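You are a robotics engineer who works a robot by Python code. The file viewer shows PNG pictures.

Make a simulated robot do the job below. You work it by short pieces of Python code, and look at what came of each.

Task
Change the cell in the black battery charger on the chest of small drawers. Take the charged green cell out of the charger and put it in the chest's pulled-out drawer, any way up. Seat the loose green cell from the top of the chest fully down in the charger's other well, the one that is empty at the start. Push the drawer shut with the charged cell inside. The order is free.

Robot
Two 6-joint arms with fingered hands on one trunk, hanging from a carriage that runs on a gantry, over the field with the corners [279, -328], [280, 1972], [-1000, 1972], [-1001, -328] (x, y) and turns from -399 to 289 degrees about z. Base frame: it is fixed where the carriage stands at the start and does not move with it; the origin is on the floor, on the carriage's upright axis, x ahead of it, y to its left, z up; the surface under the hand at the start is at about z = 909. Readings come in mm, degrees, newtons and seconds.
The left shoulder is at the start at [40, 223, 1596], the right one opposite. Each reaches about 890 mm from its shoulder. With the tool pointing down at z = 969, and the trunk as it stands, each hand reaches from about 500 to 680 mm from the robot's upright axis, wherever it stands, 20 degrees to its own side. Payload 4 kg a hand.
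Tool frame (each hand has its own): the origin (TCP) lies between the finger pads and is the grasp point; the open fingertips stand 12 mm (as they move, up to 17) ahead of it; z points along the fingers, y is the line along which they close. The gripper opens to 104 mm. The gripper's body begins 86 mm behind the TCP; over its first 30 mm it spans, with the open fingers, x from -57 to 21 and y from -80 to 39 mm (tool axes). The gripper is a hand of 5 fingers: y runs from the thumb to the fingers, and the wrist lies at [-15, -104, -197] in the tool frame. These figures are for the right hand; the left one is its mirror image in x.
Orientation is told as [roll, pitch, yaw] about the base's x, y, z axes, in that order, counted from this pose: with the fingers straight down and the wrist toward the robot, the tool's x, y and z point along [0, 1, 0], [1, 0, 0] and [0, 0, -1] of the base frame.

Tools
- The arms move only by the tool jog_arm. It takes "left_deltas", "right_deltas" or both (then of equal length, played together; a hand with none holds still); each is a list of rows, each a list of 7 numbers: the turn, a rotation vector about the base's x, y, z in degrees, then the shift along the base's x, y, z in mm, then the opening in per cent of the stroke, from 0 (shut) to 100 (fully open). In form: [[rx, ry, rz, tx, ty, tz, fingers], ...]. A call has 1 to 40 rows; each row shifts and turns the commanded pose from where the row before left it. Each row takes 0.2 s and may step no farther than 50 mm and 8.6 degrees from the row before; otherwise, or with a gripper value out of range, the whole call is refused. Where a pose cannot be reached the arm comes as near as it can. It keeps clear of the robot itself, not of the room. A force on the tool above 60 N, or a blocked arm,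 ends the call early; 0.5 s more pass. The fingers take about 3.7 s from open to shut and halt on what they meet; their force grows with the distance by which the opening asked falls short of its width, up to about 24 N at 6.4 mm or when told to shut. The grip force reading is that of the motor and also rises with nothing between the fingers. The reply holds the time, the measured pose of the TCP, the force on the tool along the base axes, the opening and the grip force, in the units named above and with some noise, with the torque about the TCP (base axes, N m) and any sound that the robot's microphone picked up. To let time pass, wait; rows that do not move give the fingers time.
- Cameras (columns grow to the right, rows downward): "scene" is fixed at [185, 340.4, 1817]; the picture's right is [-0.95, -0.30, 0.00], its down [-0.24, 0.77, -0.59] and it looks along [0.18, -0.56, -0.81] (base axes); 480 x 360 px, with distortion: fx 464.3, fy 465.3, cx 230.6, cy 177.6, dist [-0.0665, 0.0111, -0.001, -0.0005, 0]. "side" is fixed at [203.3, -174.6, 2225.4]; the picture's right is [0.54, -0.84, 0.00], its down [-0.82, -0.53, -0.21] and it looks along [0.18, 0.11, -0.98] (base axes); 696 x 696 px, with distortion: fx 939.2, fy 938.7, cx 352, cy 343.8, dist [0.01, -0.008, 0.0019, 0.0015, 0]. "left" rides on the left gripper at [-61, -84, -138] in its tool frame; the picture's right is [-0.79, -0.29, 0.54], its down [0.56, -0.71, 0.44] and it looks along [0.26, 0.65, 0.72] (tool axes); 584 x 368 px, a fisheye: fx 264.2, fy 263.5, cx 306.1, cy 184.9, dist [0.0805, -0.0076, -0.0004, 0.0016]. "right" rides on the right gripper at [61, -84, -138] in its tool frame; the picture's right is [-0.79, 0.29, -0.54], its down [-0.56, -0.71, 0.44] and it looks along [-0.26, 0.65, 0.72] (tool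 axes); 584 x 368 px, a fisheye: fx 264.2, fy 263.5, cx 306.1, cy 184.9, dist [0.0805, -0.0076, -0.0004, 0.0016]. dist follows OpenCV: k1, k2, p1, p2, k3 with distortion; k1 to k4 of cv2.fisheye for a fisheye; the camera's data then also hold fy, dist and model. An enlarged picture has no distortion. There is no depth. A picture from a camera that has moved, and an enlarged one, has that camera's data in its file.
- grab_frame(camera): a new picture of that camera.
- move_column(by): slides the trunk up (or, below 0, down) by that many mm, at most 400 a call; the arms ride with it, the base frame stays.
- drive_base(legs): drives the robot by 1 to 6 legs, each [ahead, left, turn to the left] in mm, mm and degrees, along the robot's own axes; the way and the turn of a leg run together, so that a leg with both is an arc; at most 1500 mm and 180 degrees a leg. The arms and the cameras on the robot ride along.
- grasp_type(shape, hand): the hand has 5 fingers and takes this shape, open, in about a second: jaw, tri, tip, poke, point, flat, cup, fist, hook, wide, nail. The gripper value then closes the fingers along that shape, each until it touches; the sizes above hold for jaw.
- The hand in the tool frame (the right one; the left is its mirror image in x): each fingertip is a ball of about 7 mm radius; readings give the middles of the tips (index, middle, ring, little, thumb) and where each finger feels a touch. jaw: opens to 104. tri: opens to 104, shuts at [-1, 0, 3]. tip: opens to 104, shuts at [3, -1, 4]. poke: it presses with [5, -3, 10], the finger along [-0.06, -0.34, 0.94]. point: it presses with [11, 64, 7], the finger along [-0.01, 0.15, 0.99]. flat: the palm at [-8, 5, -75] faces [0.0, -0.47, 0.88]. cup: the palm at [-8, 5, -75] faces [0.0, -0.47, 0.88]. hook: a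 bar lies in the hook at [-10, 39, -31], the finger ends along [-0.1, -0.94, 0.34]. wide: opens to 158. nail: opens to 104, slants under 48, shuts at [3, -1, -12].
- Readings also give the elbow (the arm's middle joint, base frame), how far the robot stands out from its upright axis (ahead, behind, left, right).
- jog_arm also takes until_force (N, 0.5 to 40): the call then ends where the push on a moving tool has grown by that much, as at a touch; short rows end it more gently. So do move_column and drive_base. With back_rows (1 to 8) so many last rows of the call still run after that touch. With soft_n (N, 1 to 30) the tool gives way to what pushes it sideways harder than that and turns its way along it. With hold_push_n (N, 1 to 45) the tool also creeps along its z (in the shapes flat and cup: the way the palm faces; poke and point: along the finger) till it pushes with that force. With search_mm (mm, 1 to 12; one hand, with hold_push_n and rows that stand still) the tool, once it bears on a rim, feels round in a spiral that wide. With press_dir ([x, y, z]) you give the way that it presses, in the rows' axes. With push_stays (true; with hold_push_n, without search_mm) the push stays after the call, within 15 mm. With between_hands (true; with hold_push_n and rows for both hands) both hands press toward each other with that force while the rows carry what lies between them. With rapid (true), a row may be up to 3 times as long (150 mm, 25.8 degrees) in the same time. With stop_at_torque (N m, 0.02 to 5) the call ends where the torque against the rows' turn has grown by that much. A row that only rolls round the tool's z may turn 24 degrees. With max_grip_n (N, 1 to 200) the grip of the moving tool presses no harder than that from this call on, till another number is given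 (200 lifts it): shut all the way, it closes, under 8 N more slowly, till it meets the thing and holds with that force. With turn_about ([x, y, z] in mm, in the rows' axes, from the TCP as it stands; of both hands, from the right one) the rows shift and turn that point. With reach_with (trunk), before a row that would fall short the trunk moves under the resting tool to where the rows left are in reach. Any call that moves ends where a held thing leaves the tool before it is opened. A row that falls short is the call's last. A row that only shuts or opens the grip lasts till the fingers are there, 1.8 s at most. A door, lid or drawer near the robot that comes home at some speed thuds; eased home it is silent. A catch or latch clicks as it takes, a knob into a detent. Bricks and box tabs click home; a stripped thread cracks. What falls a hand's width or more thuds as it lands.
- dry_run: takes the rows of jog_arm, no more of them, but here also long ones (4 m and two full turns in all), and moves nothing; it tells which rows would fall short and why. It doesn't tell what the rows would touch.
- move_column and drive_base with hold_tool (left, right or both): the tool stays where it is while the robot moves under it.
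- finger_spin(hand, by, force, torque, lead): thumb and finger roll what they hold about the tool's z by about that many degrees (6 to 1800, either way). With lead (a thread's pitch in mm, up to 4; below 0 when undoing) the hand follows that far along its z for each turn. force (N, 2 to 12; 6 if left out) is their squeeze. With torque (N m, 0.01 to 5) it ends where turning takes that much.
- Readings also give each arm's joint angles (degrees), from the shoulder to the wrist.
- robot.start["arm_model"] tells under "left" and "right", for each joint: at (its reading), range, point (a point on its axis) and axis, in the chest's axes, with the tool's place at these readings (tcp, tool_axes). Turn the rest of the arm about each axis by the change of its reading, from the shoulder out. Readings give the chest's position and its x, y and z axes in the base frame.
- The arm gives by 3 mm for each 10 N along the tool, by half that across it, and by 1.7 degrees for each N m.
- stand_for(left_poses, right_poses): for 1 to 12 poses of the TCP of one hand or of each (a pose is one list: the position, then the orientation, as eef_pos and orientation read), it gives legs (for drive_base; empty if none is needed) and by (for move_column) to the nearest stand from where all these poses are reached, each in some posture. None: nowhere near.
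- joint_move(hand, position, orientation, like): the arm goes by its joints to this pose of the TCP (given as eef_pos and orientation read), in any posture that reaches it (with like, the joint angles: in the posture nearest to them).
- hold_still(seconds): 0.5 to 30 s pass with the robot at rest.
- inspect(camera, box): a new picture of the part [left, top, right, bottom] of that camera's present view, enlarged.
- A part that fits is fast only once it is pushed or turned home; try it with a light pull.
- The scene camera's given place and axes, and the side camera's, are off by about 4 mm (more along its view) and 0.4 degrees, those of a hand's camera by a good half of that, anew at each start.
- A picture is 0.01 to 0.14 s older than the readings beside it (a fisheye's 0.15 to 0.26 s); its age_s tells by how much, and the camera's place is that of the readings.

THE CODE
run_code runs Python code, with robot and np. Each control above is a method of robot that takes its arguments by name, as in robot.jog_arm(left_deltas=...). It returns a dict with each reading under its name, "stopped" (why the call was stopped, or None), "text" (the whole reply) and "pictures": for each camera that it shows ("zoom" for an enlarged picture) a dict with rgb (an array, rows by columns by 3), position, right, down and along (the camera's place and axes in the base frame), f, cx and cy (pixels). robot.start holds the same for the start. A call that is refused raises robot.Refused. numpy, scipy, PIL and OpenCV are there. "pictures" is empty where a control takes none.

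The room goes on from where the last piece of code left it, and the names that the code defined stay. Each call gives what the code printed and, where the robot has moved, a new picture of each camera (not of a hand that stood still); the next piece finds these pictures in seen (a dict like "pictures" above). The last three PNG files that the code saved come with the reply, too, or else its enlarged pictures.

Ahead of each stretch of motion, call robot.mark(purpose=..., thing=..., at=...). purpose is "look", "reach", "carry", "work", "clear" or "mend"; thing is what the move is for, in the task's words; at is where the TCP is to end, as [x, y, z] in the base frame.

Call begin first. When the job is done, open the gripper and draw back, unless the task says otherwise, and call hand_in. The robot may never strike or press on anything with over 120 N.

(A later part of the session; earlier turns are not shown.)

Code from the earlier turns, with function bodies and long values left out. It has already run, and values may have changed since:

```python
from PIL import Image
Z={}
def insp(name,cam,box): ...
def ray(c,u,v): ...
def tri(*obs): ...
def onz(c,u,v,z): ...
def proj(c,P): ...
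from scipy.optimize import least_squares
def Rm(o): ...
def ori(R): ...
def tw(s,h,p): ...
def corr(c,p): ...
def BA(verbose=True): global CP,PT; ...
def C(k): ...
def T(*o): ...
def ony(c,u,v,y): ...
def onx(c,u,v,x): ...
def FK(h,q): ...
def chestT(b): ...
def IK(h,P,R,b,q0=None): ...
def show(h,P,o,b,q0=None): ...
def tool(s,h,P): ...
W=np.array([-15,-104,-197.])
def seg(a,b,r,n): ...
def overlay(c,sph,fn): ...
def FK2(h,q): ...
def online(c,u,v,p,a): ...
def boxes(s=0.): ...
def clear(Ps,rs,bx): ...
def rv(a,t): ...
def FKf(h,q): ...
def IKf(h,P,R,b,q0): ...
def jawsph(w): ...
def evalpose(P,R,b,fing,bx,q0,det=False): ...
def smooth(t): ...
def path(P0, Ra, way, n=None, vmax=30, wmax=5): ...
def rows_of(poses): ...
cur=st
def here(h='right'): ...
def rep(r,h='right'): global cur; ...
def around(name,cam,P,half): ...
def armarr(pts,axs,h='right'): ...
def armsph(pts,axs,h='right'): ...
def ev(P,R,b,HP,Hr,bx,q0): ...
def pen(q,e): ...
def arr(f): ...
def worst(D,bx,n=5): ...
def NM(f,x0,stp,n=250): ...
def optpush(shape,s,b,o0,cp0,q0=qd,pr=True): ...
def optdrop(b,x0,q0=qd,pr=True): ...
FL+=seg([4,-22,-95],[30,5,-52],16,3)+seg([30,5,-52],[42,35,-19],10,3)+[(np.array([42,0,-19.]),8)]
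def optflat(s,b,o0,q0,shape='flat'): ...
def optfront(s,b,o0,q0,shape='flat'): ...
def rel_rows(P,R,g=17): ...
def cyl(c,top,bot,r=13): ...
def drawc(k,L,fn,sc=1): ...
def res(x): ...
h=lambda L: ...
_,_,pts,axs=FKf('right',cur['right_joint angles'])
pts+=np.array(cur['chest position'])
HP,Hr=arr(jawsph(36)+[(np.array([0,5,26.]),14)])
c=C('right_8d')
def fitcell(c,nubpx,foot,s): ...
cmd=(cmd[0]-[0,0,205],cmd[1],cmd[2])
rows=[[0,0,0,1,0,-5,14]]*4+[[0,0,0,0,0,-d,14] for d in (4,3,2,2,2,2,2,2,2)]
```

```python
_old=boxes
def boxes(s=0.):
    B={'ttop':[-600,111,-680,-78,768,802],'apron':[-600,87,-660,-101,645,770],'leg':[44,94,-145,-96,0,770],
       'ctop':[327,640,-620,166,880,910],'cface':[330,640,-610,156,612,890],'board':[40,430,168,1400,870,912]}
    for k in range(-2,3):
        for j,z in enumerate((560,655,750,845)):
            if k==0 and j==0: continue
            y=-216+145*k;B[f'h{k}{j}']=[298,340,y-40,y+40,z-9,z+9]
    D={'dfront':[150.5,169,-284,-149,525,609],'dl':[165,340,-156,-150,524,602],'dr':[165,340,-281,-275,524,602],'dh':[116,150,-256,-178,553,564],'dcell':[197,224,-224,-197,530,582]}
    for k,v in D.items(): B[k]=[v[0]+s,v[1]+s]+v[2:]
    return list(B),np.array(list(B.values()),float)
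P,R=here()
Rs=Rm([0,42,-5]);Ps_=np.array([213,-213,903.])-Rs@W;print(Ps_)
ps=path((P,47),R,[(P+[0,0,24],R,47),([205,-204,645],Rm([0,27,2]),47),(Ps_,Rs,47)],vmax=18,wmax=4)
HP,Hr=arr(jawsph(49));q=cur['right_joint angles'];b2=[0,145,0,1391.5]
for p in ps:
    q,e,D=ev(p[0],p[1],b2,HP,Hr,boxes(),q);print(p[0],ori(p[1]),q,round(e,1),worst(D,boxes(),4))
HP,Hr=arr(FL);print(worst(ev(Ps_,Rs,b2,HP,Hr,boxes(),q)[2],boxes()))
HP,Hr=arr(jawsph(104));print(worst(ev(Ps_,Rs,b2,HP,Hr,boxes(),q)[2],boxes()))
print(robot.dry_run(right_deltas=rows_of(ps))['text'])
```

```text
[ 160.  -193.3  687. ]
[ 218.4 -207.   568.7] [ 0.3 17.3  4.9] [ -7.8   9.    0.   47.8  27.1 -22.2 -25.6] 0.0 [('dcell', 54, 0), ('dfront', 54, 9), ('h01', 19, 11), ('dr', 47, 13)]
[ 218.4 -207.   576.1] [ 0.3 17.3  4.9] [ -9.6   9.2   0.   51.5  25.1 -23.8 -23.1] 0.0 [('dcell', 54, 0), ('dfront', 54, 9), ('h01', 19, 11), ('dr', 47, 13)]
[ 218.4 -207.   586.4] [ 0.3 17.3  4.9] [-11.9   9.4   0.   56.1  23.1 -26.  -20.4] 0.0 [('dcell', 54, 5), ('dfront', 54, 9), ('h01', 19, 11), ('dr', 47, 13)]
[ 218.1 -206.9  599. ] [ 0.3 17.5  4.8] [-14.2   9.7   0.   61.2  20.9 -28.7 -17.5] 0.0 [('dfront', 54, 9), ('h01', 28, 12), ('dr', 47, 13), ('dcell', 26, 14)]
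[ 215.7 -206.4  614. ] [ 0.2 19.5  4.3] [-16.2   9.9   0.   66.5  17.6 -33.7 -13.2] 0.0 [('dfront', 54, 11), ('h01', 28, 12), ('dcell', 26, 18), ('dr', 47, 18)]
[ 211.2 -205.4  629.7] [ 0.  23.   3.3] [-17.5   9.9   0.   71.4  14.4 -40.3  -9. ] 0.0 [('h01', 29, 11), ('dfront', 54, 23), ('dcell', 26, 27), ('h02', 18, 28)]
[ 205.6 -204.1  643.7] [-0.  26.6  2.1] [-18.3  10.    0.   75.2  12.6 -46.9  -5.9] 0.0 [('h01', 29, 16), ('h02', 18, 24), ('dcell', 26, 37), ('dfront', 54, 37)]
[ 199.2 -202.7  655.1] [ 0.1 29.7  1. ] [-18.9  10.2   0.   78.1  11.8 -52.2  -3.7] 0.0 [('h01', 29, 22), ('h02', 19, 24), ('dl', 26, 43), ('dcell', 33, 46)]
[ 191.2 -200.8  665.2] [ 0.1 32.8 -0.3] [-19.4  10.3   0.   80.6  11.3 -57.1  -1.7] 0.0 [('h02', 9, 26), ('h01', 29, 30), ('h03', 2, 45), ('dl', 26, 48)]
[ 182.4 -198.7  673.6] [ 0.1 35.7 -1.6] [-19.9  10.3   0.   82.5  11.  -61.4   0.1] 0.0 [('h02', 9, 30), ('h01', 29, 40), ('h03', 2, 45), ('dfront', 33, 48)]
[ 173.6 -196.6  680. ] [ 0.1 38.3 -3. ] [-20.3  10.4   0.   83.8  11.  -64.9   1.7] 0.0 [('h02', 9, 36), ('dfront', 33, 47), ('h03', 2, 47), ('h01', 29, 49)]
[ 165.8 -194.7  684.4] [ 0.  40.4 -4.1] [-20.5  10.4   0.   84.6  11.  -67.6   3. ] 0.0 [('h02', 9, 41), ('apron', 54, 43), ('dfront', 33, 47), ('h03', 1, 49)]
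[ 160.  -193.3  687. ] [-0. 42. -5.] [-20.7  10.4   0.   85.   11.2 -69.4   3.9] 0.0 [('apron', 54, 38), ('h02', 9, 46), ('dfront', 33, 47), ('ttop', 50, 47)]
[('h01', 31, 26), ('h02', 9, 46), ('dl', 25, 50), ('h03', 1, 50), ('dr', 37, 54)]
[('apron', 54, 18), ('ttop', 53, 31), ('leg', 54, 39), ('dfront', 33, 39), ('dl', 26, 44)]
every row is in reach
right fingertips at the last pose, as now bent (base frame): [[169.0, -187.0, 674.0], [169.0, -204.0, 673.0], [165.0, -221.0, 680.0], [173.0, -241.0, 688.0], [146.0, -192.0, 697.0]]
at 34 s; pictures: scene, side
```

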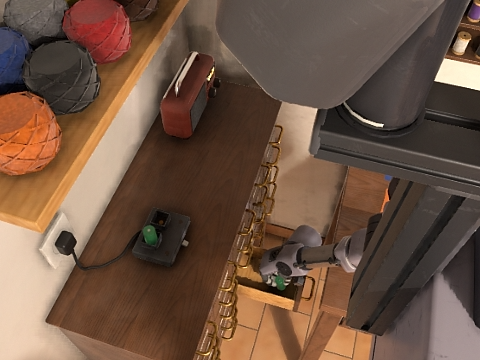

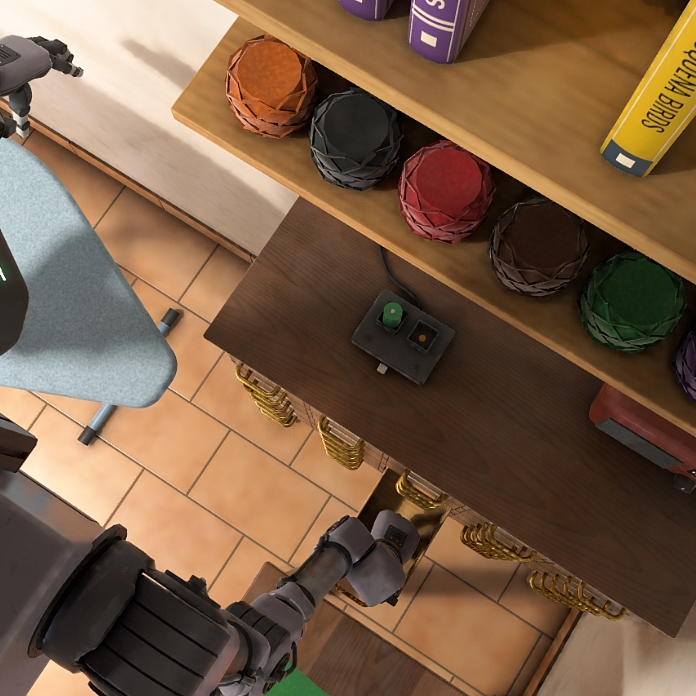

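```python
robot.mark(purpose='clear',thing='charged green cell, set down in the drawer',at=[160,-193,687])
ps=path((P+[-2,0,0],47),R,[(P+[-2,0,24],R,47),([200,-204,645],Rm([0,27,2]),47),(Ps_,Rs,47)],vmax=18,wmax=4)
rows=[[0,0,0,-.25,0,0,g] for g in (20,25,30,35,40,45,47,47)]+rows_of(ps)
rep(robot.jog_arm(right_deltas=rows));cmd=ps[-1]
if cur['stopped'] is None:
    robot.mark(purpose='reach',thing='front of the pulled-out drawer',at=[70,-185,680])
    rep(robot.grasp_type(shape='flat',hand='right'))
around('scene_11h','scene',[200,-190,680],50);insp('side_11h','side',[270,460,460,650]);around('right_11d','right',[215,-205,600],100)
```

```text
stopped None t 40.0
  eef_pos [160.7, -193.4, 686.9]
  orientation [-0.5, 42.4, -4.9]
  wrist_force [0.4, 0.2, -0.9]
  ft_torque [0.02, 0.0, 0.0]
  grip_width 48.3
  finger_force 0.2
  fingertips [[7.7, 31.4, 4.5], [-9.6, 31.1, 3.8], [-29.3, 31.4, 1.6], [-49.9, 32.1, -13.5], [-0.2, -31.8, 2.2]]
  joint angles [-20.3, 10.2, 0.0, 84.6, 10.6, -69.7, 3.6]
  elbow [-49.3, -141.1, 1061.7]
  {"right joints allow a turn about the tool's z of": [120.0, -90.0]} [0.2, 145.1, 1391.7] [-0.5, 143.7, -0.2] [563.0, 116.0, 451.0, 406.0]
stopped None t 40.9
  eef_pos [160.4, -193.5, 686.9]
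  orientation [-0.5, 42.4, -4.9]
  wrist_force [-0.6, 0.3, 0.1]
  ft_torque [0.0, 0.01, -0.03]
  grip_width 96.0
  finger_force 0.1
  fingertips [[14.7, 91.2, -19.0], [-10.6, 102.8, -16.8], [-33.9, 91.9, -17.8], [-58.1, 70.8, -31.1], [45.1, 54.1, -44.8]]
  joint angles [-20.3, 10.2, 0.0, 84.6, 10.6, -69.7, 3.6]
  elbow [-49.3, -141.1, 1061.7]
  {} [0.1, 144.9, 1391.7] [-0.5, 143.7, -0.2] [563.0, 117.0, 450.0, 411.0]
scene_11h 3.53 times; it has an f, cx and cy of its own (358, 480, 3)
side_11h 3.67 times; it has an f, cx and cy of its own (696, 696, 3)
right_11d 2.64 times; it has an f, cx and cy of its own (584, 584, 3)
at 41 s; pictures: scene, right, side, 133_zoom.png, 134_zoom.png, 136_zoom.png
```

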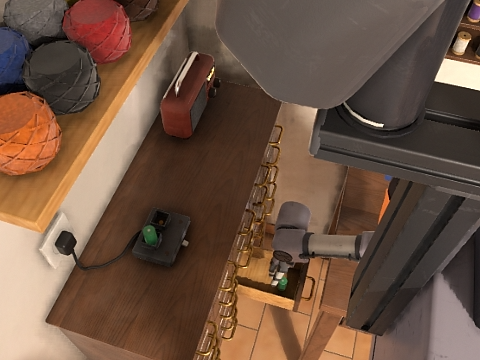

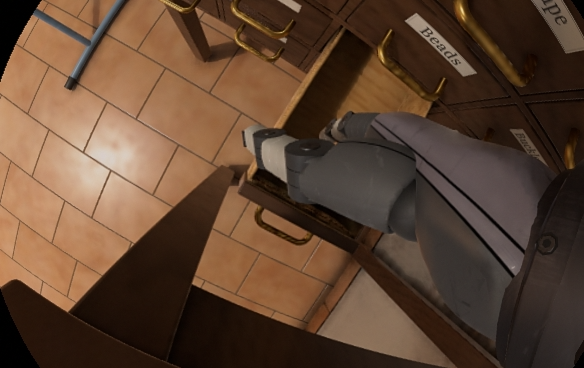

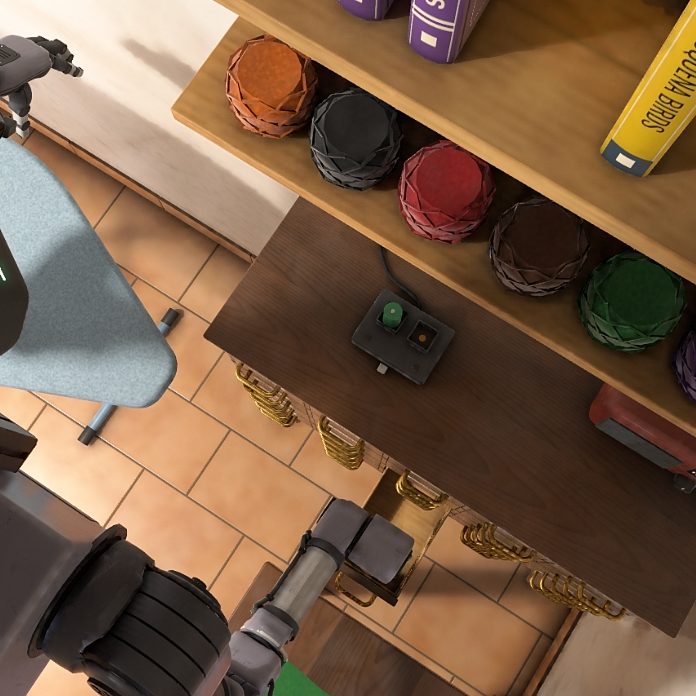

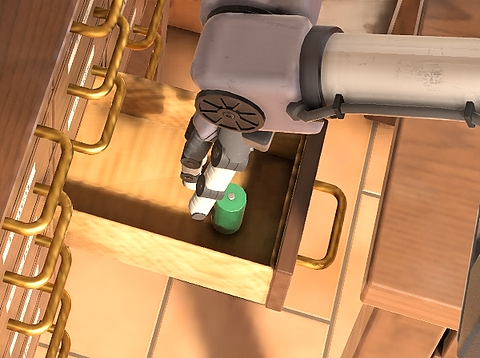

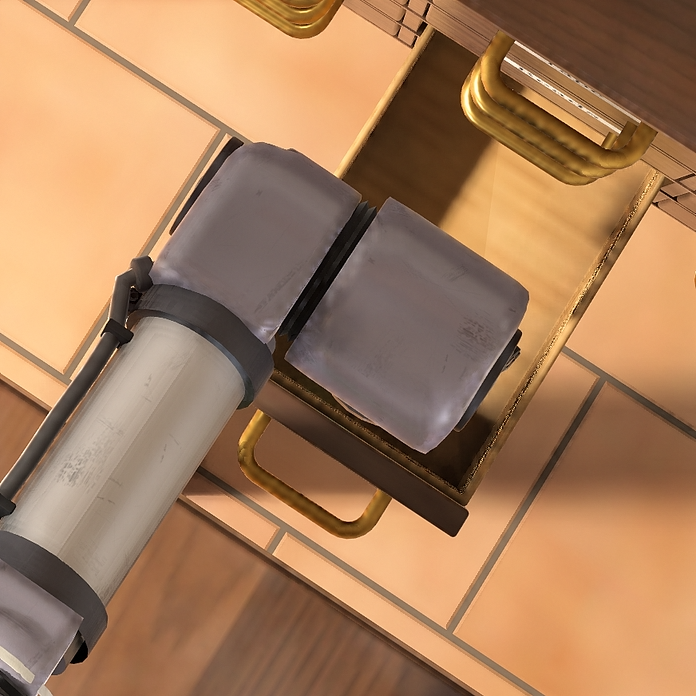

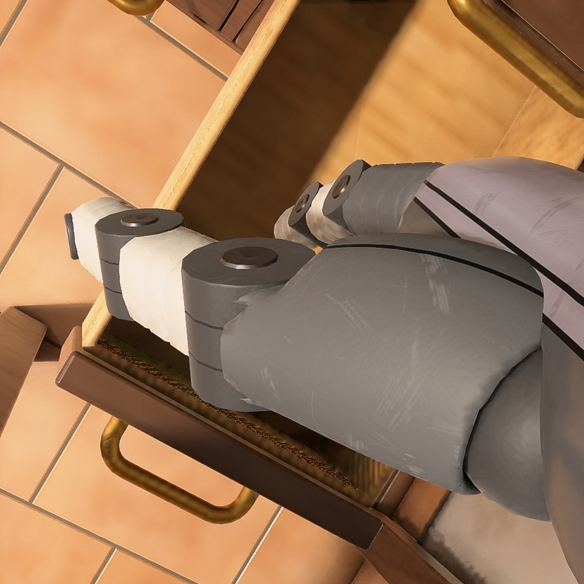

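```python
def bar(*obs):
    A=[];b=[]
    for k,pp in obs:
        for p in pp:
            o,d=ray(C(k),*p);n=np.array([d[2],-d[0]]);n/=np.linalg.norm(n);A.append(n);b.append(n@o[[0,2]])
    x=np.linalg.lstsq(np.array(A),np.array(b),rcond=None)[0];return x,np.array(A)@x-b
print('bar',bar(('side_11h',[(275,485),(325,518)]),('right_9d',[(110,520),(200,570)]),('right_11d',[(130,475),(205,512)]),('scene_11h',[(342,205),(332,250)]),('right_d',[(228,195),(250,201)])))
print(T(('side_11h',248,463),('right_9d',84,500),('right_11d',112,458),('scene_11h',326,262)),T(('side_11h',356,529),('right_11d',232,514),('scene_11h',340,194)))
print('post',T(('scene_11h',298,260),('side_11h',265,410)),onx(C('scene_11h'),298,260,150.5),ony(C('scene_11h'),312,264,-182),ony(C('scene_11h'),326,187,-251))
around('right_11n','right',[310,-100,590],60)
insp('side_11n','side',[290,390,406,506])
```

```text
bar (array([122.8, 557.1]), array([ 0.4,  0.5,  1.3,  1.5, -0.8, -0.2, -0.4, -0.4, -1.1, -0.9]))
(array([ 124.7, -188.4,  555.4]), [0.4, 0.8, 0.2, 0.5]) (array([ 126.7, -247.1,  557.1]), [0.4, 0.6, 0.9])
post (array([ 148. , -181.6,  558.5]), [1.4, 1.4]) [ 150.5 -129.1  684.7] [ 135.3 -182.   557.9] [ 137.8 -251.   554.7]
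right_11n 4.14 times; it has an f, cx and cy of its own (584, 584, 3)
side_11n 6.00 times; it has an f, cx and cy of its own (696, 696, 3)
at 41 s; pictures: 139_zoom.png, 140_zoom.png
```

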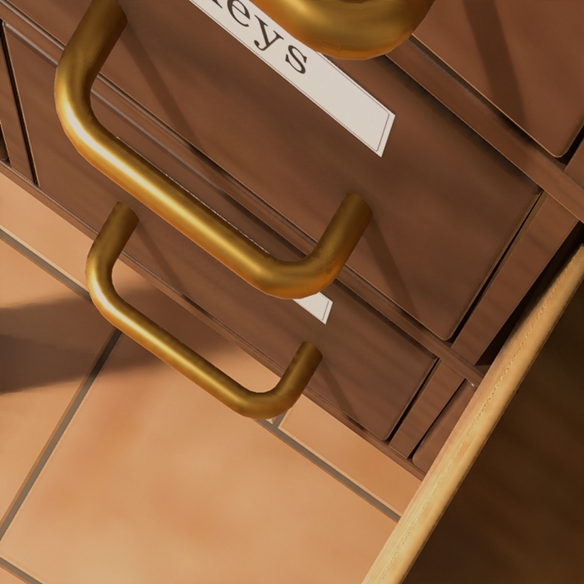

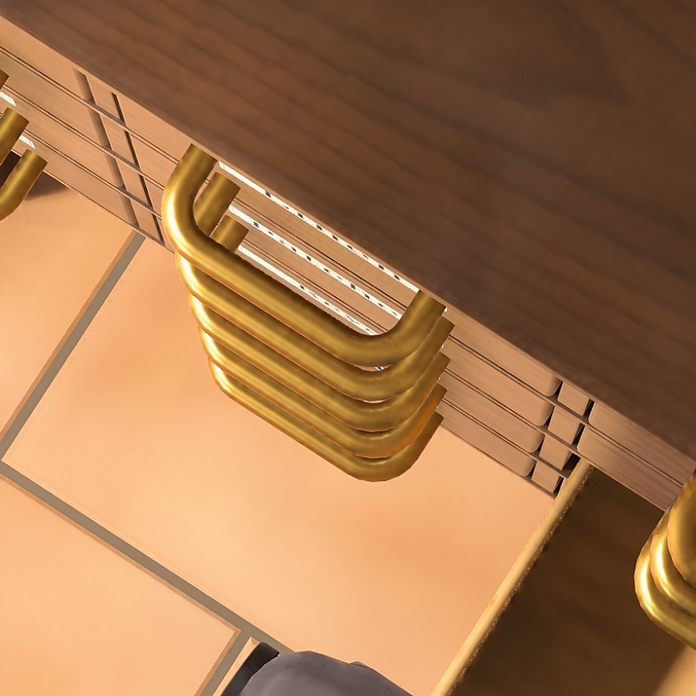

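```python
print('shut bar',onz(C('right_11n'),175,200,557),onz(C('side_11n'),290,416,557),bar(('right_11n',[(120,160),(230,247)]),('side_11n',[(290,414)])),'front',onz(C('right_11n'),360,203,557))
tips=np.array(cur['right_fingertips']);FD=np.array([0,.77,.64]);FN=np.array([0,-.64,.77])
FL=[]
for x0,t in zip((11,-8,-27,-46),tips[:4]):
    m=np.array([x0,30,-79.]);pip=(m+t)/2-5*FN;FL+=seg(m,pip,10,3)+seg(pip*.67+t*.33,t,8,3)
FL+=seg([4,-22,-95],[30,15,-70],16,3)+seg([34,25,-63],tips[4],10,3)
CPt=tips[1]-15*FD-1*FN
BARX,BARZ=122.8,557.
def pushpose(s,pitch,gap=0,dz=0):
    R=Rm([0,pitch,0]);n=R@FN
    c=np.array([BARX+s,-216.5,BARZ+dz])+n*(12.5+gap)
    return c-R@CPt,R,100
def pit(s): return np.interp(s,[0,25,60,120,165,200],[73,67,58,41,28,28])
HP,Hr=arr(FL);q=cur['right_joint angles']
def tippose(t,pitch,yaw=0): R=Rm([0,pitch,yaw]);return np.array(t,float)-R@tips[1],R,100
ap=path((cmd[0],100),cmd[1],[tippose([180,-213,634],52,-3),tippose([135,-216,628],62,-1),tippose([112,-216.5,590],70),pushpose(0,74,gap=4)],vmax=14,wmax=3.5)
for p in ap:
    q,e,D=ev(p[0],p[1],b2,HP,Hr,boxes(),q);print(p[0]+p[1]@tips[1],p[0]+p[1]@W,q,round(e,1),worst(D,boxes(),4))
for s in (0,10,25,45,60,90,120,150,165,179):
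    p=pushpose(s,pit(s));q,e,D=ev(p[0],p[1],b2,HP,Hr,boxes(s),q);print(s,p[0],p[0]+p[1]@W,q,round(e,1),worst(D,boxes(s),5))
print(robot.dry_run(right_deltas=rows_of(ap+[pushpose(s,pit(s)) for s in range(0,185,15)]))['text'])
```

```text
shut bar [312.4 -67.8 557. ] [307.8 -71.  557. ] (array([307.6, 567.1]), array([ 0.3, -0.3,  0. ])) front [ 338.7 -103.3  557. ]
[ 246.4 -211.5  630.7] [ 213. -213.  903.] [-20.7  10.4   0.   85.   11.2 -69.4   3.9] 0.0 [('dl', 25, 40), ('h01', 30, 44), ('dcell', 31, 46), ('h02', 9, 46)]
[ 240.1 -211.5  631.7] [ 210.1 -213.4  904.4] [-21.3  10.6   0.   85.7  11.3 -70.2   3.8] 0.0 [('dl', 25, 41), ('dcell', 31, 44), ('dr', 37, 48), ('h01', 30, 50)]
[ 232.  -211.6  632.7] [ 206.7 -214.1  905.9] [-21.9  10.8   0.   86.4  11.6 -71.2   3.7] 0.0 [('dl', 25, 42), ('dcell', 31, 43), ('dr', 37, 48), ('dfront', 37, 55)]
[ 222.2 -211.7  633.7] [ 203.2 -214.8  907.4] [-22.6  11.    0.   87.1  11.8 -72.6   3.6] 0.0 [('dl', 25, 43), ('dcell', 31, 44), ('dfront', 37, 47), ('dr', 37, 49)]
[ 211.1 -212.   634.4] [ 200.  -215.7  908.5] [-23.2  11.2   0.   87.7  12.1 -74.2   3.3] 0.0 [('dfront', 37, 40), ('dl', 25, 44), ('dcell', 31, 44), ('dr', 37, 49)]
[ 199.  -212.3  634.6] [ 197.3 -216.7  908.9] [-23.7  11.4   0.   88.   12.3 -76.    3. ] 0.0 [('dfront', 31, 31), ('dcell', 31, 45), ('dl', 25, 45), ('ttop', 15, 45)]
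[ 186.1 -212.8  634.3] [ 195.2 -217.7  908.5] [-23.9  11.6   0.   88.   12.4 -78.    2.6] 0.0 [('dfront', 31, 23), ('ttop', 15, 39), ('dl', 25, 45), ('dcell', 31, 45)]
[ 172.5 -213.4  633.5] [ 193.7 -218.8  906.9] [-24.   11.7   0.   87.7  12.5 -80.2   2. ] 0.0 [('dfront', 31, 17), ('ttop', 15, 34), ('dl', 25, 45), ('dr', 37, 48)]
[ 157.6 -214.5  632.2] [ 193.3 -220.1  904.1] [-23.7  11.7   0.   86.8  12.5 -82.6   1.2] 0.0 [('dfront', 31, 15), ('ttop', 44, 27), ('dl', 25, 46), ('dr', 37, 48)]
[ 143.4 -215.6  630.1] [ 194.6 -221.2  899.6] [-23.   11.6   0.   85.3  12.2 -85.1   0.3] 0.0 [('dfront', 31, 14), ('ttop', 44, 21), ('leg', 49, 43), ('apron', 46, 43)]
[ 132.1 -216.1  626.4] [ 198.2 -221.5  892.5] [-21.7  11.3   0.   82.9  11.7 -87.3  -0.6] 0.0 [('dfront', 31, 17), ('ttop', 44, 18), ('apron', 37, 34), ('leg', 49, 34)]
[ 122.3 -216.3  612.9] [ 204.  -221.3  874.8] [-18.8  10.5   0.   76.9  10.5 -87.6  -2. ] 0.0 [('ttop', 44, 18), ('dfront', 31, 20), ('apron', 43, 27), ('leg', 49, 28)]
[ 114.5 -216.5  596.1] [ 209.1 -221.   853.6] [-15.3   9.6   0.   69.3   9.3 -86.4  -3.4] 0.0 [('dfront', 29, 19), ('leg', 49, 23), ('dh', 31, 24), ('apron', 43, 25)]
[ 109.5 -216.5  583.6] [ 212.  -220.9  838. ] [-12.5   9.1   0.   63.2   8.5 -84.8  -4.1] 0.0 [('dh', 31, 13), ('dfront', 28, 16), ('leg', 49, 20), ('apron', 49, 24)]
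[ 105.7 -216.5  572.9] [ 214.1 -220.8  824.8] [-10.    8.6   0.   57.5   7.8 -83.   -4.7] 0.0 [('dh', 31, 6), ('dfront', 28, 13), ('leg', 49, 18), ('apron', 48, 25)]
[ 102.9 -216.5  563.6] [ 215.5 -220.8  813.7] [ -7.6   8.3   0.   52.2   7.4 -81.1  -5.1] 0.0 [('dh', 31, 5), ('dfront', 28, 14), ('leg', 49, 17), ('apron', 48, 25)]
[ 101.4 -216.5  556. ] [ 216.4 -220.8  805. ] [ -5.6   8.1   0.   47.6   7.  -79.1  -5.5] 0.0 [('dh', 30, 1), ('dfront', 27, 11), ('leg', 49, 16), ('apron', 46, 25)]
[ 100.7 -216.5  550.3] [ 216.9 -220.9  798.8] [ -3.9   7.9   0.   43.9   6.8 -77.3  -5.8] 0.0 [('dh', 30, -1), ('dfront', 27, 9), ('leg', 49, 16), ('apron', 46, 25)]
0 [  58.4 -205.9  641.8] [ 216.4 -220.9  798.8] [ -4.    7.9   0.   44.    6.9 -76.3  -5.8] 0.0 [('dh', 30, -4), ('dfront', 27, 6), ('leg', 49, 18), ('apron', 46, 27), ('dr', 40, 29)]
10 [  64.9 -205.9  639. ] [ 216.2 -220.9  802.5] [ -5.    8.    0.   46.3   7.3 -75.2  -5.7] 0.0 [('dh', 30, -4), ('dfront', 27, 8), ('leg', 49, 25), ('dr', 40, 31), ('apron', 46, 33)]
25 [  74.9 -205.9  634.6] [ 215.6 -220.9  807.3] [ -6.3   8.1   0.   49.1   7.8 -73.2  -5.6] 0.0 [('dh', 30, -4), ('dfront', 27, 12), ('dr', 40, 34), ('leg', 49, 36), ('ttop', 2, 37)]
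45 [  88.2 -205.9  627.7] [ 212.9 -220.9  812.3] [ -7.8   8.3   0.   52.2   8.5 -69.6  -5.4] 0.0 [('dh', 30, -4), ('dfront', 27, 17), ('dr', 40, 38), ('ttop', 2, 39), ('h03', 68, 43)]
60 [  98.7 -205.9  622.2] [ 210.6 -220.9  814.8] [ -8.7   8.4   0.   53.8   9.  -66.5  -5.4] 0.0 [('dh', 30, -3), ('dfront', 27, 21), ('ttop', 2, 40), ('dr', 40, 41), ('h03', 68, 45)]
90 [ 119.9 -205.9  609.1] [ 202.2 -220.9  816.1] [-10.3   8.5   0.   55.8  10.  -58.4  -5.6] 0.0 [('dh', 30, -3), ('dfront', 28, 26), ('ttop', 81, 38), ('dr', 40, 48), ('h03', 68, 53)]
120 [ 143.3 -205.9  594.8] [ 194.  -220.9  811.7] [-10.8   8.5   0.   55.1  11.3 -48.8  -6.5] 0.0 [('dh', 30, -3), ('dfront', 31, 31), ('ttop', 81, 32), ('dr', 40, 55), ('leg', 3, 57)]
150 [ 168.7 -205.9  579.3] [ 186.2 -220.9  801.4] [ -9.9   8.3   0.   51.7  13.2 -37.7  -8.4] 0.0 [('dh', 30, -3), ('ttop', 81, 24), ('dfront', 31, 28), ('h01', 9, 46), ('leg', 3, 56)]
165 [ 182.3 -205.9  571.4] [ 183.  -220.9  794.2] [ -8.7   8.2   0.   48.7  15.  -31.7 -10.3] 0.0 [('dh', 30, -4), ('ttop', 81, 21), ('dfront', 31, 27), ('h01', 9, 38), ('apron', 53, 51)]
179 [ 196.3 -205.9  571.4] [ 197.  -220.9  794.2] [ -6.5   8.1   0.   46.7  14.9 -31.9 -10.5] 0.0 [('dh', 30, -4), ('h01', 9, 24), ('dfront', 31, 27), ('ttop', 81, 32), ('cface', 28, 45)]
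every row is in reach
right fingertips at the last pose, as now bent (base frame): [[288.0, -191.0, 545.0], [296.0, -216.0, 537.0], [287.0, -240.0, 544.0], [276.0, -264.0, 566.0], [267.0, -162.0, 585.0]]
at 41 s; pictures: scene, side
```

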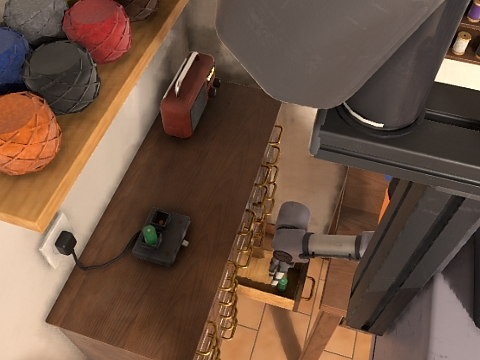

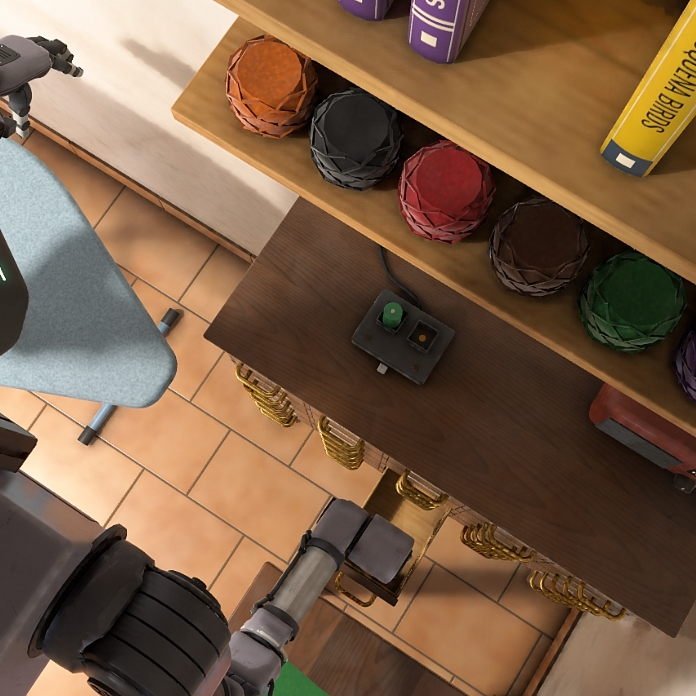

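```python
def pushpose(s,pitch,gap=0,dz=0):
    R=Rm([0,pitch,0]);n=R@FN
    c=np.array([BARX+s,-219,BARZ+dz])+n*(12.5+gap)
    return c-R@CPt,R,100
ap=path((cmd[0],100),cmd[1],[tippose([180,-215,637],52,-3),tippose([135,-219,630],62,-1),tippose([110,-219,590],69),pushpose(0,71,gap=6)],vmax=16,wmax=4)
q=cur['right_joint angles']
for p in ap[-8:]:
    q,e,D=ev(p[0],p[1],b2,HP,Hr,boxes(),q);print(p[0]+p[1]@tips[1],round(e,1),worst(D,boxes(),4))
robot.mark(purpose='reach',thing='handle of the pulled-out drawer',at=[float(v) for v in ap[-1][0].round()])
rep(robot.jog_arm(right_deltas=rows_of(ap)));cmd=ap[-1];print(cmd[0])
around('scene_12h','scene',[160,-190,640],50);insp('side_12h','side',[270,460,460,650]);around('right_12d','right',[120,-205,570],100)
```

```text
[ 139.8 -218.8  631.2] 0.0 [('dfront', 31, 17), ('ttop', 44, 20), ('apron', 37, 40), ('leg', 49, 41)]
[ 127.2 -219.   623.8] 0.0 [('ttop', 44, 16), ('dfront', 31, 20), ('apron', 37, 30), ('leg', 49, 32)]
[ 116.6 -219.   605.7] 0.0 [('ttop', 44, 18), ('dfront', 30, 22), ('apron', 43, 23), ('leg', 49, 25)]
[ 109.6 -219.   589. ] 0.0 [('dh', 31, 18), ('ttop', 5, 20), ('dfront', 29, 20), ('leg', 49, 20)]
[ 105.1 -219.   576.4] 0.0 [('dh', 31, 9), ('dfront', 28, 16), ('leg', 49, 18), ('apron', 49, 21)]
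[ 101.9 -219.   565.5] 0.0 [('dh', 31, 6), ('leg', 49, 16), ('dfront', 28, 17), ('apron', 48, 20)]
[ 100.  -219.   556.5] 0.0 [('dh', 30, 3), ('leg', 49, 15), ('dfront', 27, 16), ('apron', 46, 19)]
[  99.2 -219.   549.9] 0.0 [('dh', 30, 1), ('dfront', 27, 14), ('leg', 49, 14), ('apron', 46, 18)]
stopped None t 44.4
  eef_pos [51.6, -207.3, 642.4]
  orientation [0.2, 71.1, 0.3]
  wrist_force [0.5, 0.4, 1.3]
  ft_torque [0.01, 0.02, -0.01]
  grip_width 0.0
  finger_force 0.1
  fingertips [[14.3, 96.4, -22.9], [-9.8, 106.4, -18.5], [-35.1, 97.6, -22.3], [-58.4, 75.2, -36.5], [41.1, 57.0, -47.2]]
  joint angles [-7.4, 8.4, 0.0, 48.9, 7.7, -76.0, -5.8]
  elbow [25.5, -126.6, 1051.9]
  {"right joints allow a turn about the tool's z of": [60.0, -30.0]} [0.1, 144.9, 1391.7] [-0.5, 143.7, -0.2] [563.0, 94.0, 450.0, 421.0]
[  49.9 -208.4  641.6]
scene_12h 3.52 times; it has an f, cx and cy of its own (358, 480, 3)
side_12h 3.67 times; it has an f, cx and cy of its own (696, 696, 3)
right_12d 2.39 times; it has an f, cx and cy of its own (584, 584, 3)
at 44 s; pictures: scene, right, side, 145_zoom.png, 146_zoom.png, 148_zoom.png
```

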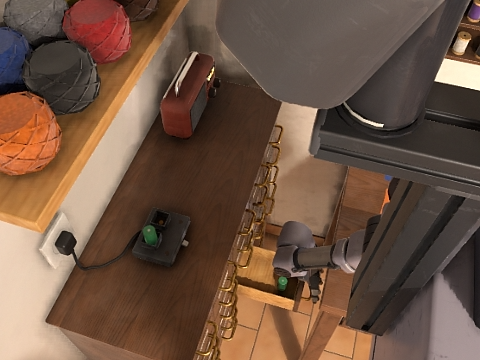

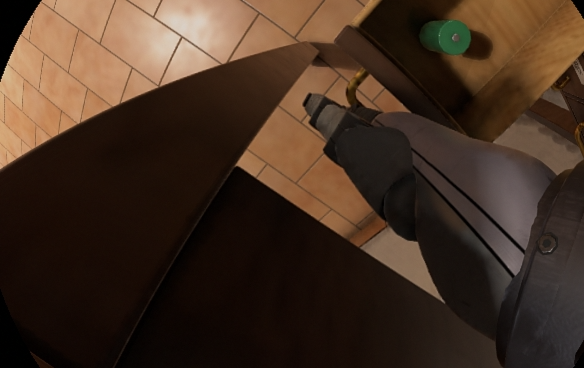

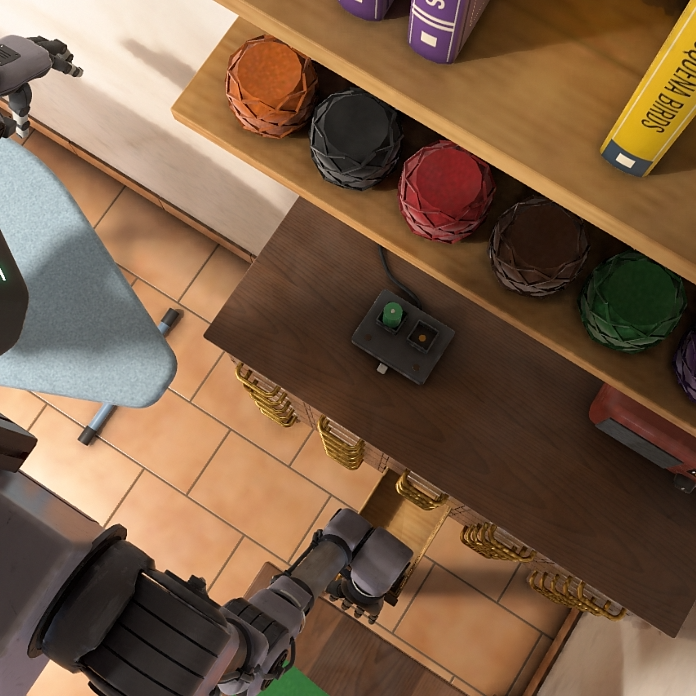

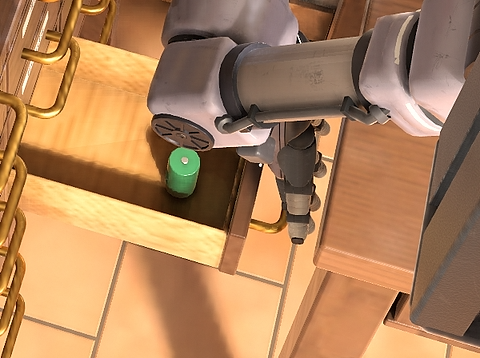

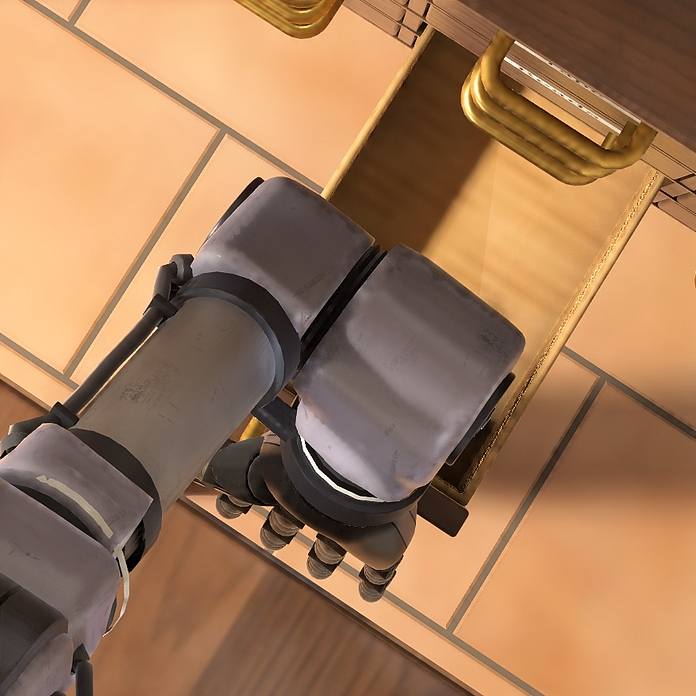

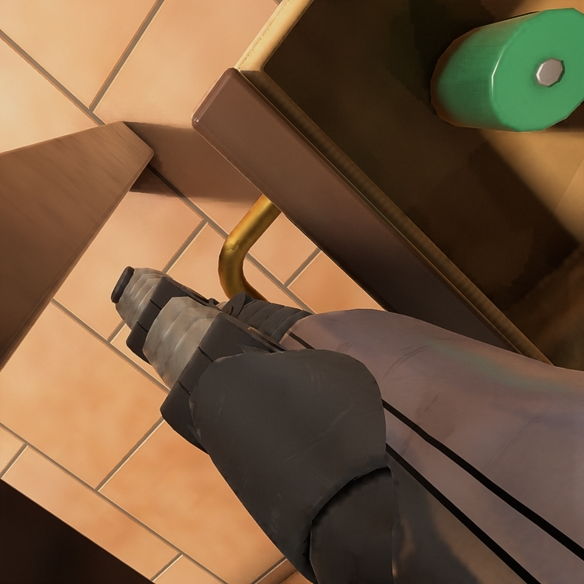

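```python
tips=np.array(cur['right_fingertips']);CPt=tips[1]-15*FD-1.5*FN
def pit(s): return np.interp(s,[-3,25,60,120,165,200],[71,66,58,42,29,29])
t=np.linspace(0,1,19)[1:];ss=-2+(.4*t+.6*smooth(t))*167
ps=[cmd]+[pushpose(s,pit(s)) for s in ss]
robot.mark(purpose='work',thing='push the drawer shut',at=[float(v) for v in pushpose(187,27)[0].round()])
rep(robot.jog_arm(right_deltas=rows_of(ps)));cmd=ps[-1];print(cmd[0])
if cur['stopped'] is None and abs(cur['right_wrist_force'][0])<20:
    ps=[cmd]+[pushpose(s,np.interp(s,[165,180],[29,27])) for s in (169,173,176,179,181,183,185,187,189,191,193)]
    rep(robot.jog_arm(right_deltas=rows_of(ps),until_force=8));print(ps[-1][0])
around('scene_13h','scene',[280,-190,620],50);insp('side_13h','side',[320,430,480,590]);around('right_13d','right',[330,-150,570],90)
```

```text
stopped None t 48.5
  eef_pos [177.5, -208.6, 573.6]
  orientation [-0.3, 29.2, -0.1]
  wrist_force [-2.5, 0.2, -0.2]
  ft_torque [-0.02, 0.06, 0.01]
  grip_width 0.0
  finger_force 0.0
  fingertips [[14.3, 96.4, -22.9], [-9.5, 104.7, -16.9], [-35.1, 97.6, -22.3], [-58.4, 75.2, -36.5], [40.9, 55.7, -46.5]]
  joint angles [-8.8, 8.4, 0.0, 48.7, 14.5, -32.9, -9.9]
  elbow [16.5, -128.2, 1053.5]
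  {'right_touch': [None, [-10.9, 99.9, -34.0], None, None, None], "right joints allow a turn about the tool's z of": [70.0, -30.0]} [-0.1, 145.0, 1391.7] [-0.5, 143.7, -0.2] [562.0, 94.0, 450.0, 421.0]
[ 178.2 -209.2  573.3]
stopped None t 51.1
  eef_pos [204.0, -208.9, 567.9]
  orientation [-0.1, 27.6, -0.1]
  wrist_force [-3.6, 0.2, 1.1]
  ft_torque [-0.01, -0.02, -0.01]
  grip_width 0.0
  finger_force 0.0
  fingertips [[14.3, 96.4, -22.9], [-10.1, 104.9, -18.5], [-35.1, 97.6, -22.3], [-58.4, 75.2, -36.5], [41.5, 57.4, -46.4]]
  joint angles [-4.5, 8.3, 0.0, 43.9, 15.7, -30.8, -11.5]
  elbow [43.4, -127.3, 1050.0]
  {'right_touch': [None, [-10.2, 100.5, -35.0], None, None, None], "right joints allow a turn about the tool's z of": [60.0, -30.0]} [-0.7, 144.6, 1390.6] [-0.5, 143.7, -0.2] [562.0, 94.0, 450.0, 422.0]
[ 205.7 -209.2  569.5]
scene_13h 3.54 times; it has an f, cx and cy of its own (358, 480, 3)
side_13h 4.35 times; it has an f, cx and cy of its own (696, 696, 3)
right_13d 2.71 times; it has an f, cx and cy of its own (584, 584, 3)
at 51 s; pictures: scene, right, side, 153_zoom.png, 154_zoom.png, 156_zoom.png
```

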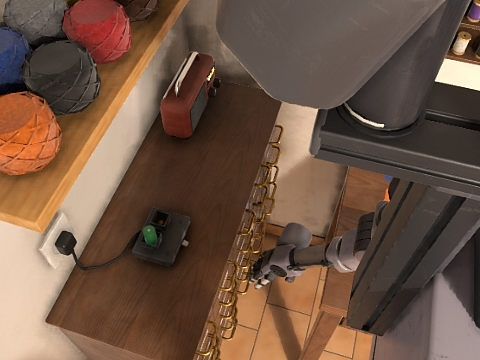

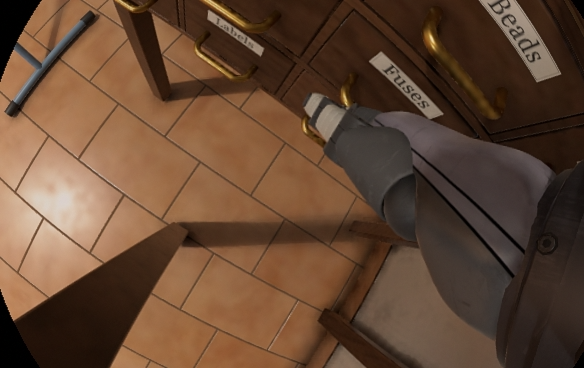

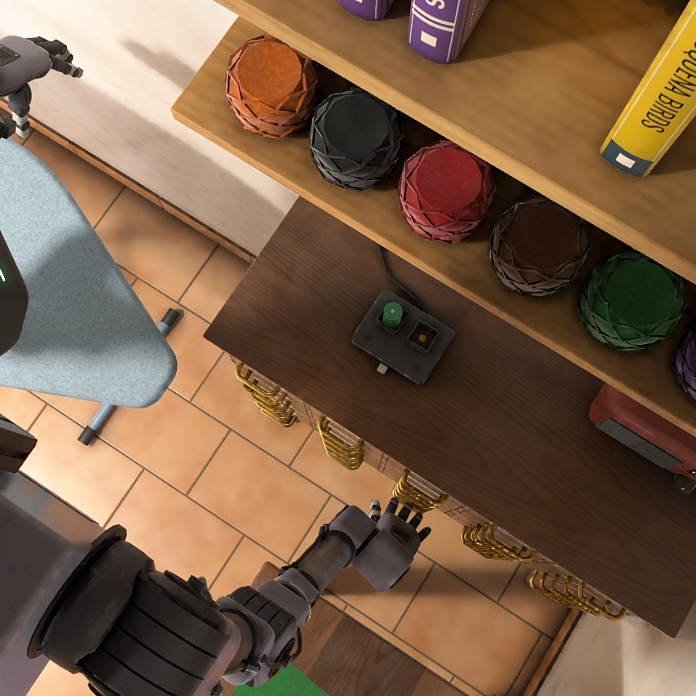

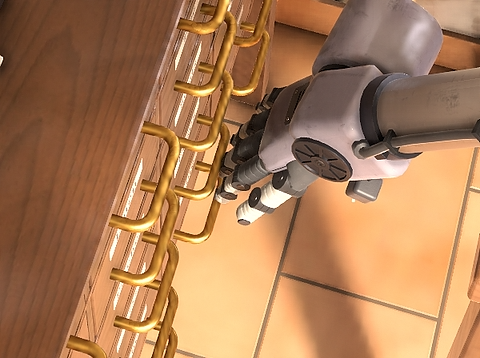

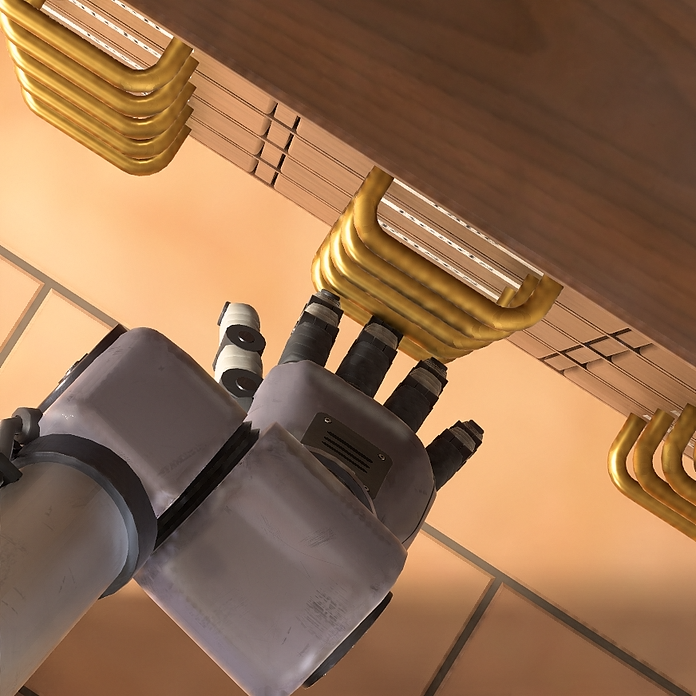

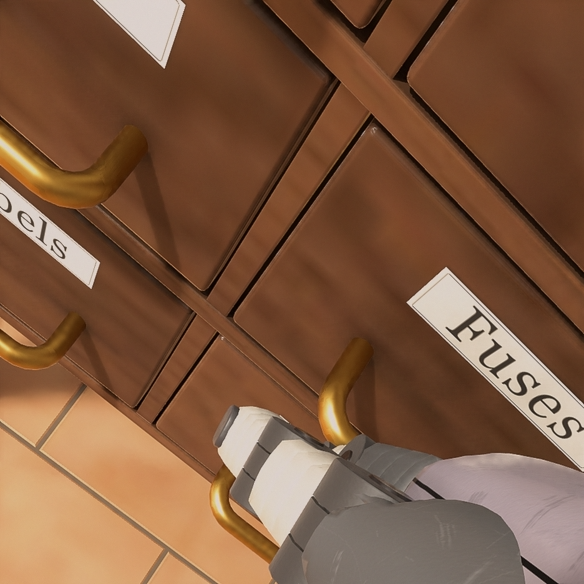

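```python
around('right_13e','right',[338,-143,605],32);around('side_13e','side',[338,-143,605],30)
for k,f in (('right_13e','o1.png'),('side_13e','o2.png')):
    im=Image.fromarray((255*(Z[k]['rgb']/255.)**.7).astype('uint8'));im.save(f)
```

```text
right_13e 7.72 times; it has an f, cx and cy of its own (584, 584, 3)
side_13e 11.61 times; it has an f, cx and cy of its own (696, 696, 3)
at 51 s; pictures: o1.png, o2.png
```

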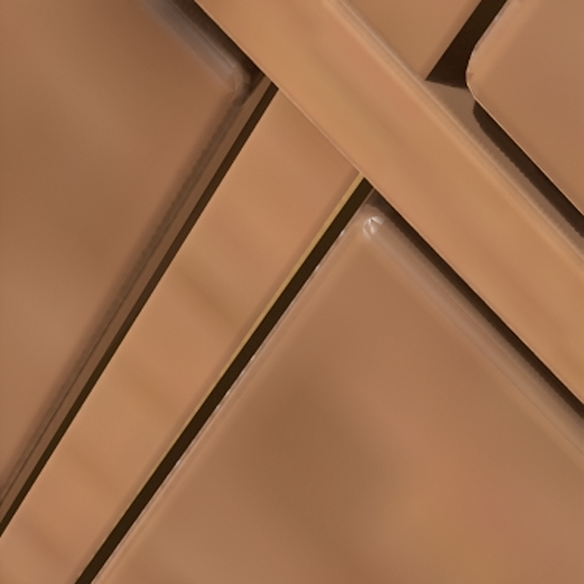

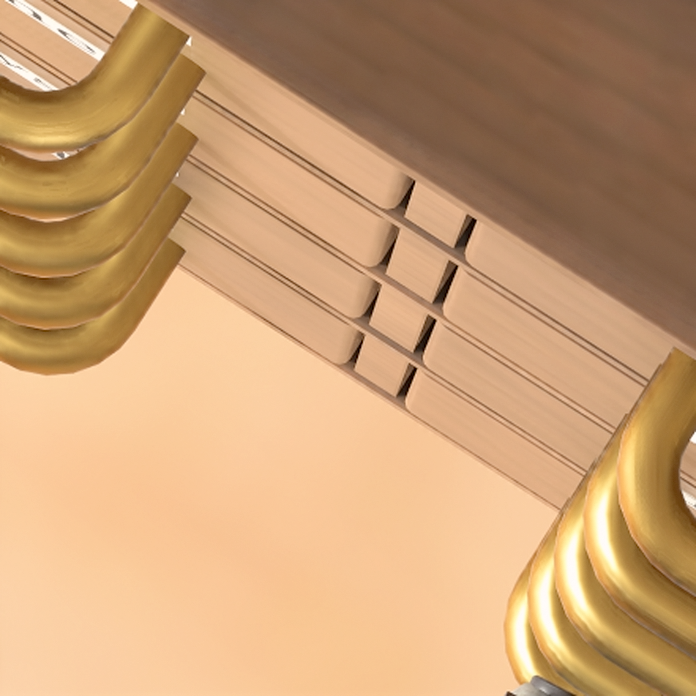

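```python
P,R=here()
def wpose(w,p): R=Rm([0,p,0]);return np.array(w,float)-R@W,R,100
ps=path((P,100),R,[wpose([192,-222,802],31),wpose([190,-226,900],31),wpose([190,-245,1120],27)],vmax=26)
FL=[]
for x0,t in zip((11,-8,-27,-46),tips[:4]):
    m=np.array([x0,30,-79.]);pip=(m+t)/2-5*FN;FL+=seg(m,pip,10,3)+seg(pip*.67+t*.33,t,8,3)
FL+=seg([4,-22,-95],[30,15,-70],16,3)+seg([34,25,-63],tips[4],10,3)
ps=[(P,R,100),(P+[-6,0,0],R,100)]+path((P+[-13,0,0],100),Rm([0,29,0]),[wpose([192,-222,815],32),wpose([190,-226,900],31),wpose([190,-245,1120],27)],vmax=26)
HP,Hr=arr(FL);q=cur['right_joint angles'];mins=[]
for p in ps:
    q,e,D=ev(p[0],p[1],b2,HP,Hr,boxes(187),q);mins.append(D.min());print(p[0],q,round(e,1),worst(D,boxes(187),3))
dr=robot.dry_run(right_deltas=rows_of(ps))['text'];print(dr)
if min(mins[3:])>10 and dr.startswith('every row'):
    robot.mark(purpose='clear',thing='the shut drawer',at=[float(v) for v in ps[-1][0].round()])
    rep(robot.jog_arm(right_deltas=rows_of(ps)))
    if cur['stopped'] is None: rep(robot.grasp_type(shape='jaw',hand='right'))
    insp('side_14ch','side',[340,275,470,405]);insp('scene_14ch','scene',[120,190,210,280]);insp('side_14d','side',[320,400,480,560])
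```

```text
[ 204.  -208.9  567.9] [ -4.4   8.2   0.   43.4  15.7 -30.4 -11.6] 0.0 [('dh', 30, -5), ('h01', 9, 18), ('dfront', 31, 23)]
[ 198.  -208.9  567.9] [ -5.4   8.3   0.   44.4  15.8 -30.4 -11.5] 0.0 [('dh', 30, 0), ('h01', 9, 24), ('dfront', 31, 29)]
[ 191.  -208.9  567.9] [ -5.6   8.3   0.   44.5  15.5 -31.7 -11.3] 0.0 [('dh', 30, 7), ('h01', 9, 29), ('ttop', 81, 30)]
[ 184.  -208.   576.2] [ -8.    8.4   0.   49.2  14.2 -35.3  -9.5] 0.0 [('dh', 30, 14), ('ttop', 81, 30), ('h01', 9, 33)]
[ 176.9 -207.1  587.3] [-10.6   8.6   0.   54.7  13.1 -39.4  -7.9] 0.0 [('dh', 31, 19), ('ttop', 81, 31), ('h01', 9, 38)]
[ 175.8 -207.1  601.7] [-13.3   9.    0.   60.8  12.7 -42.9  -6.5] 0.0 [('dh', 31, 19), ('h01', 27, 37), ('ttop', 81, 38)]
[ 176.1 -207.6  619.2] [-16.2   9.7   0.   67.4  12.5 -46.5  -5.1] 0.0 [('dh', 31, 23), ('h01', 28, 29), ('ttop', 53, 43)]
[ 176.5 -208.7  639.4] [-19.1  10.5   0.   74.3  12.5 -50.1  -3.7] 0.0 [('h01', 28, 23), ('dh', 31, 36), ('ttop', 3, 46)]
[ 177.2 -210.   661.3] [-21.9  11.5   0.   81.   12.7 -53.6  -2.2] 0.0 [('h01', 30, 18), ('h02', 9, 42), ('cface', 31, 44)]
[ 177.9 -211.4  684. ] [-24.5  12.8   0.   87.4  13.1 -56.9  -0.7] 0.0 [('h01', 31, 11), ('h02', 9, 38), ('cface', 31, 43)]
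[ 178.8 -212.8  707.3] [-26.8  14.2   0.   93.4  13.7 -60.1   1. ] 0.0 [('h01', 31, 11), ('h02', 28, 30), ('cface', 31, 42)]
[ 179.9 -214.5  730.8] [-29.   15.9   0.   99.2  14.4 -63.1   2.8] 0.0 [('h02', 28, 20), ('h01', 31, 26), ('cface', 31, 41)]
[ 181.2 -216.2  754.4] [-31.1  17.9   0.  104.6  15.4 -65.8   4.9] 0.0 [('h02', 30, 13), ('cface', 31, 39), ('h03', 9, 39)]
[ 182.7 -218.1  777.6] [-32.9  20.2   0.  109.6  16.5 -68.1   7.2] 0.0 [('h02', 31, 6), ('h03', 9, 35), ('cface', 31, 38)]
[ 184.3 -220.1  800. ] [-34.7  23.    0.  114.3  17.7 -70.1   9.8] 0.0 [('h02', 31, 5), ('h03', 22, 25), ('cface', 31, 36)]
[ 186.  -222.   821.2] [-36.4  26.    0.  118.5  19.2 -71.6  12.8] 0.0 [('h03', 28, 14), ('h02', 31, 21), ('cface', 31, 34)]
[ 187.7 -223.9  841. ] [-38.1  29.5   0.  122.3  20.7 -72.6  16. ] 0.0 [('h03', 29, 10), ('cface', 31, 32), ('h-13', 43, 39)]
[ 189.4 -225.8  858.8] [-39.8  33.3   0.  125.6  22.2 -72.9  19.5] 0.0 [('h03', 30, 3), ('cface', 31, 30), ('h-13', 43, 37)]
[ 190.9 -227.4  874.4] [-41.6  37.4   0.  128.4  23.6 -72.6  23.3] 0.0 [('h03', 31, -4), ('cface', 31, 28), ('ctop', 29, 36)]
[ 192.2 -228.9  887.3] [-43.3  41.5   0.  130.6  24.8 -71.7  27. ] 0.0 [('h03', 31, -5), ('cface', 31, 27), ('ctop', 30, 30)]
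[ 193.2 -230.   897.3] [-45.   45.3   0.  132.2  25.7 -70.4  30.5] 0.0 [('h03', 31, 4), ('cface', 31, 26), ('ctop', 31, 26)]
every row is in reach
right fingertips at the last pose, as now bent (base frame): [[292.0, -215.0, 877.0], [297.0, -240.0, 868.0], [292.0, -265.0, 876.0], [278.0, -289.0, 897.0], [266.0, -189.0, 915.0]]
at 51 s; pictures: scene, side
```

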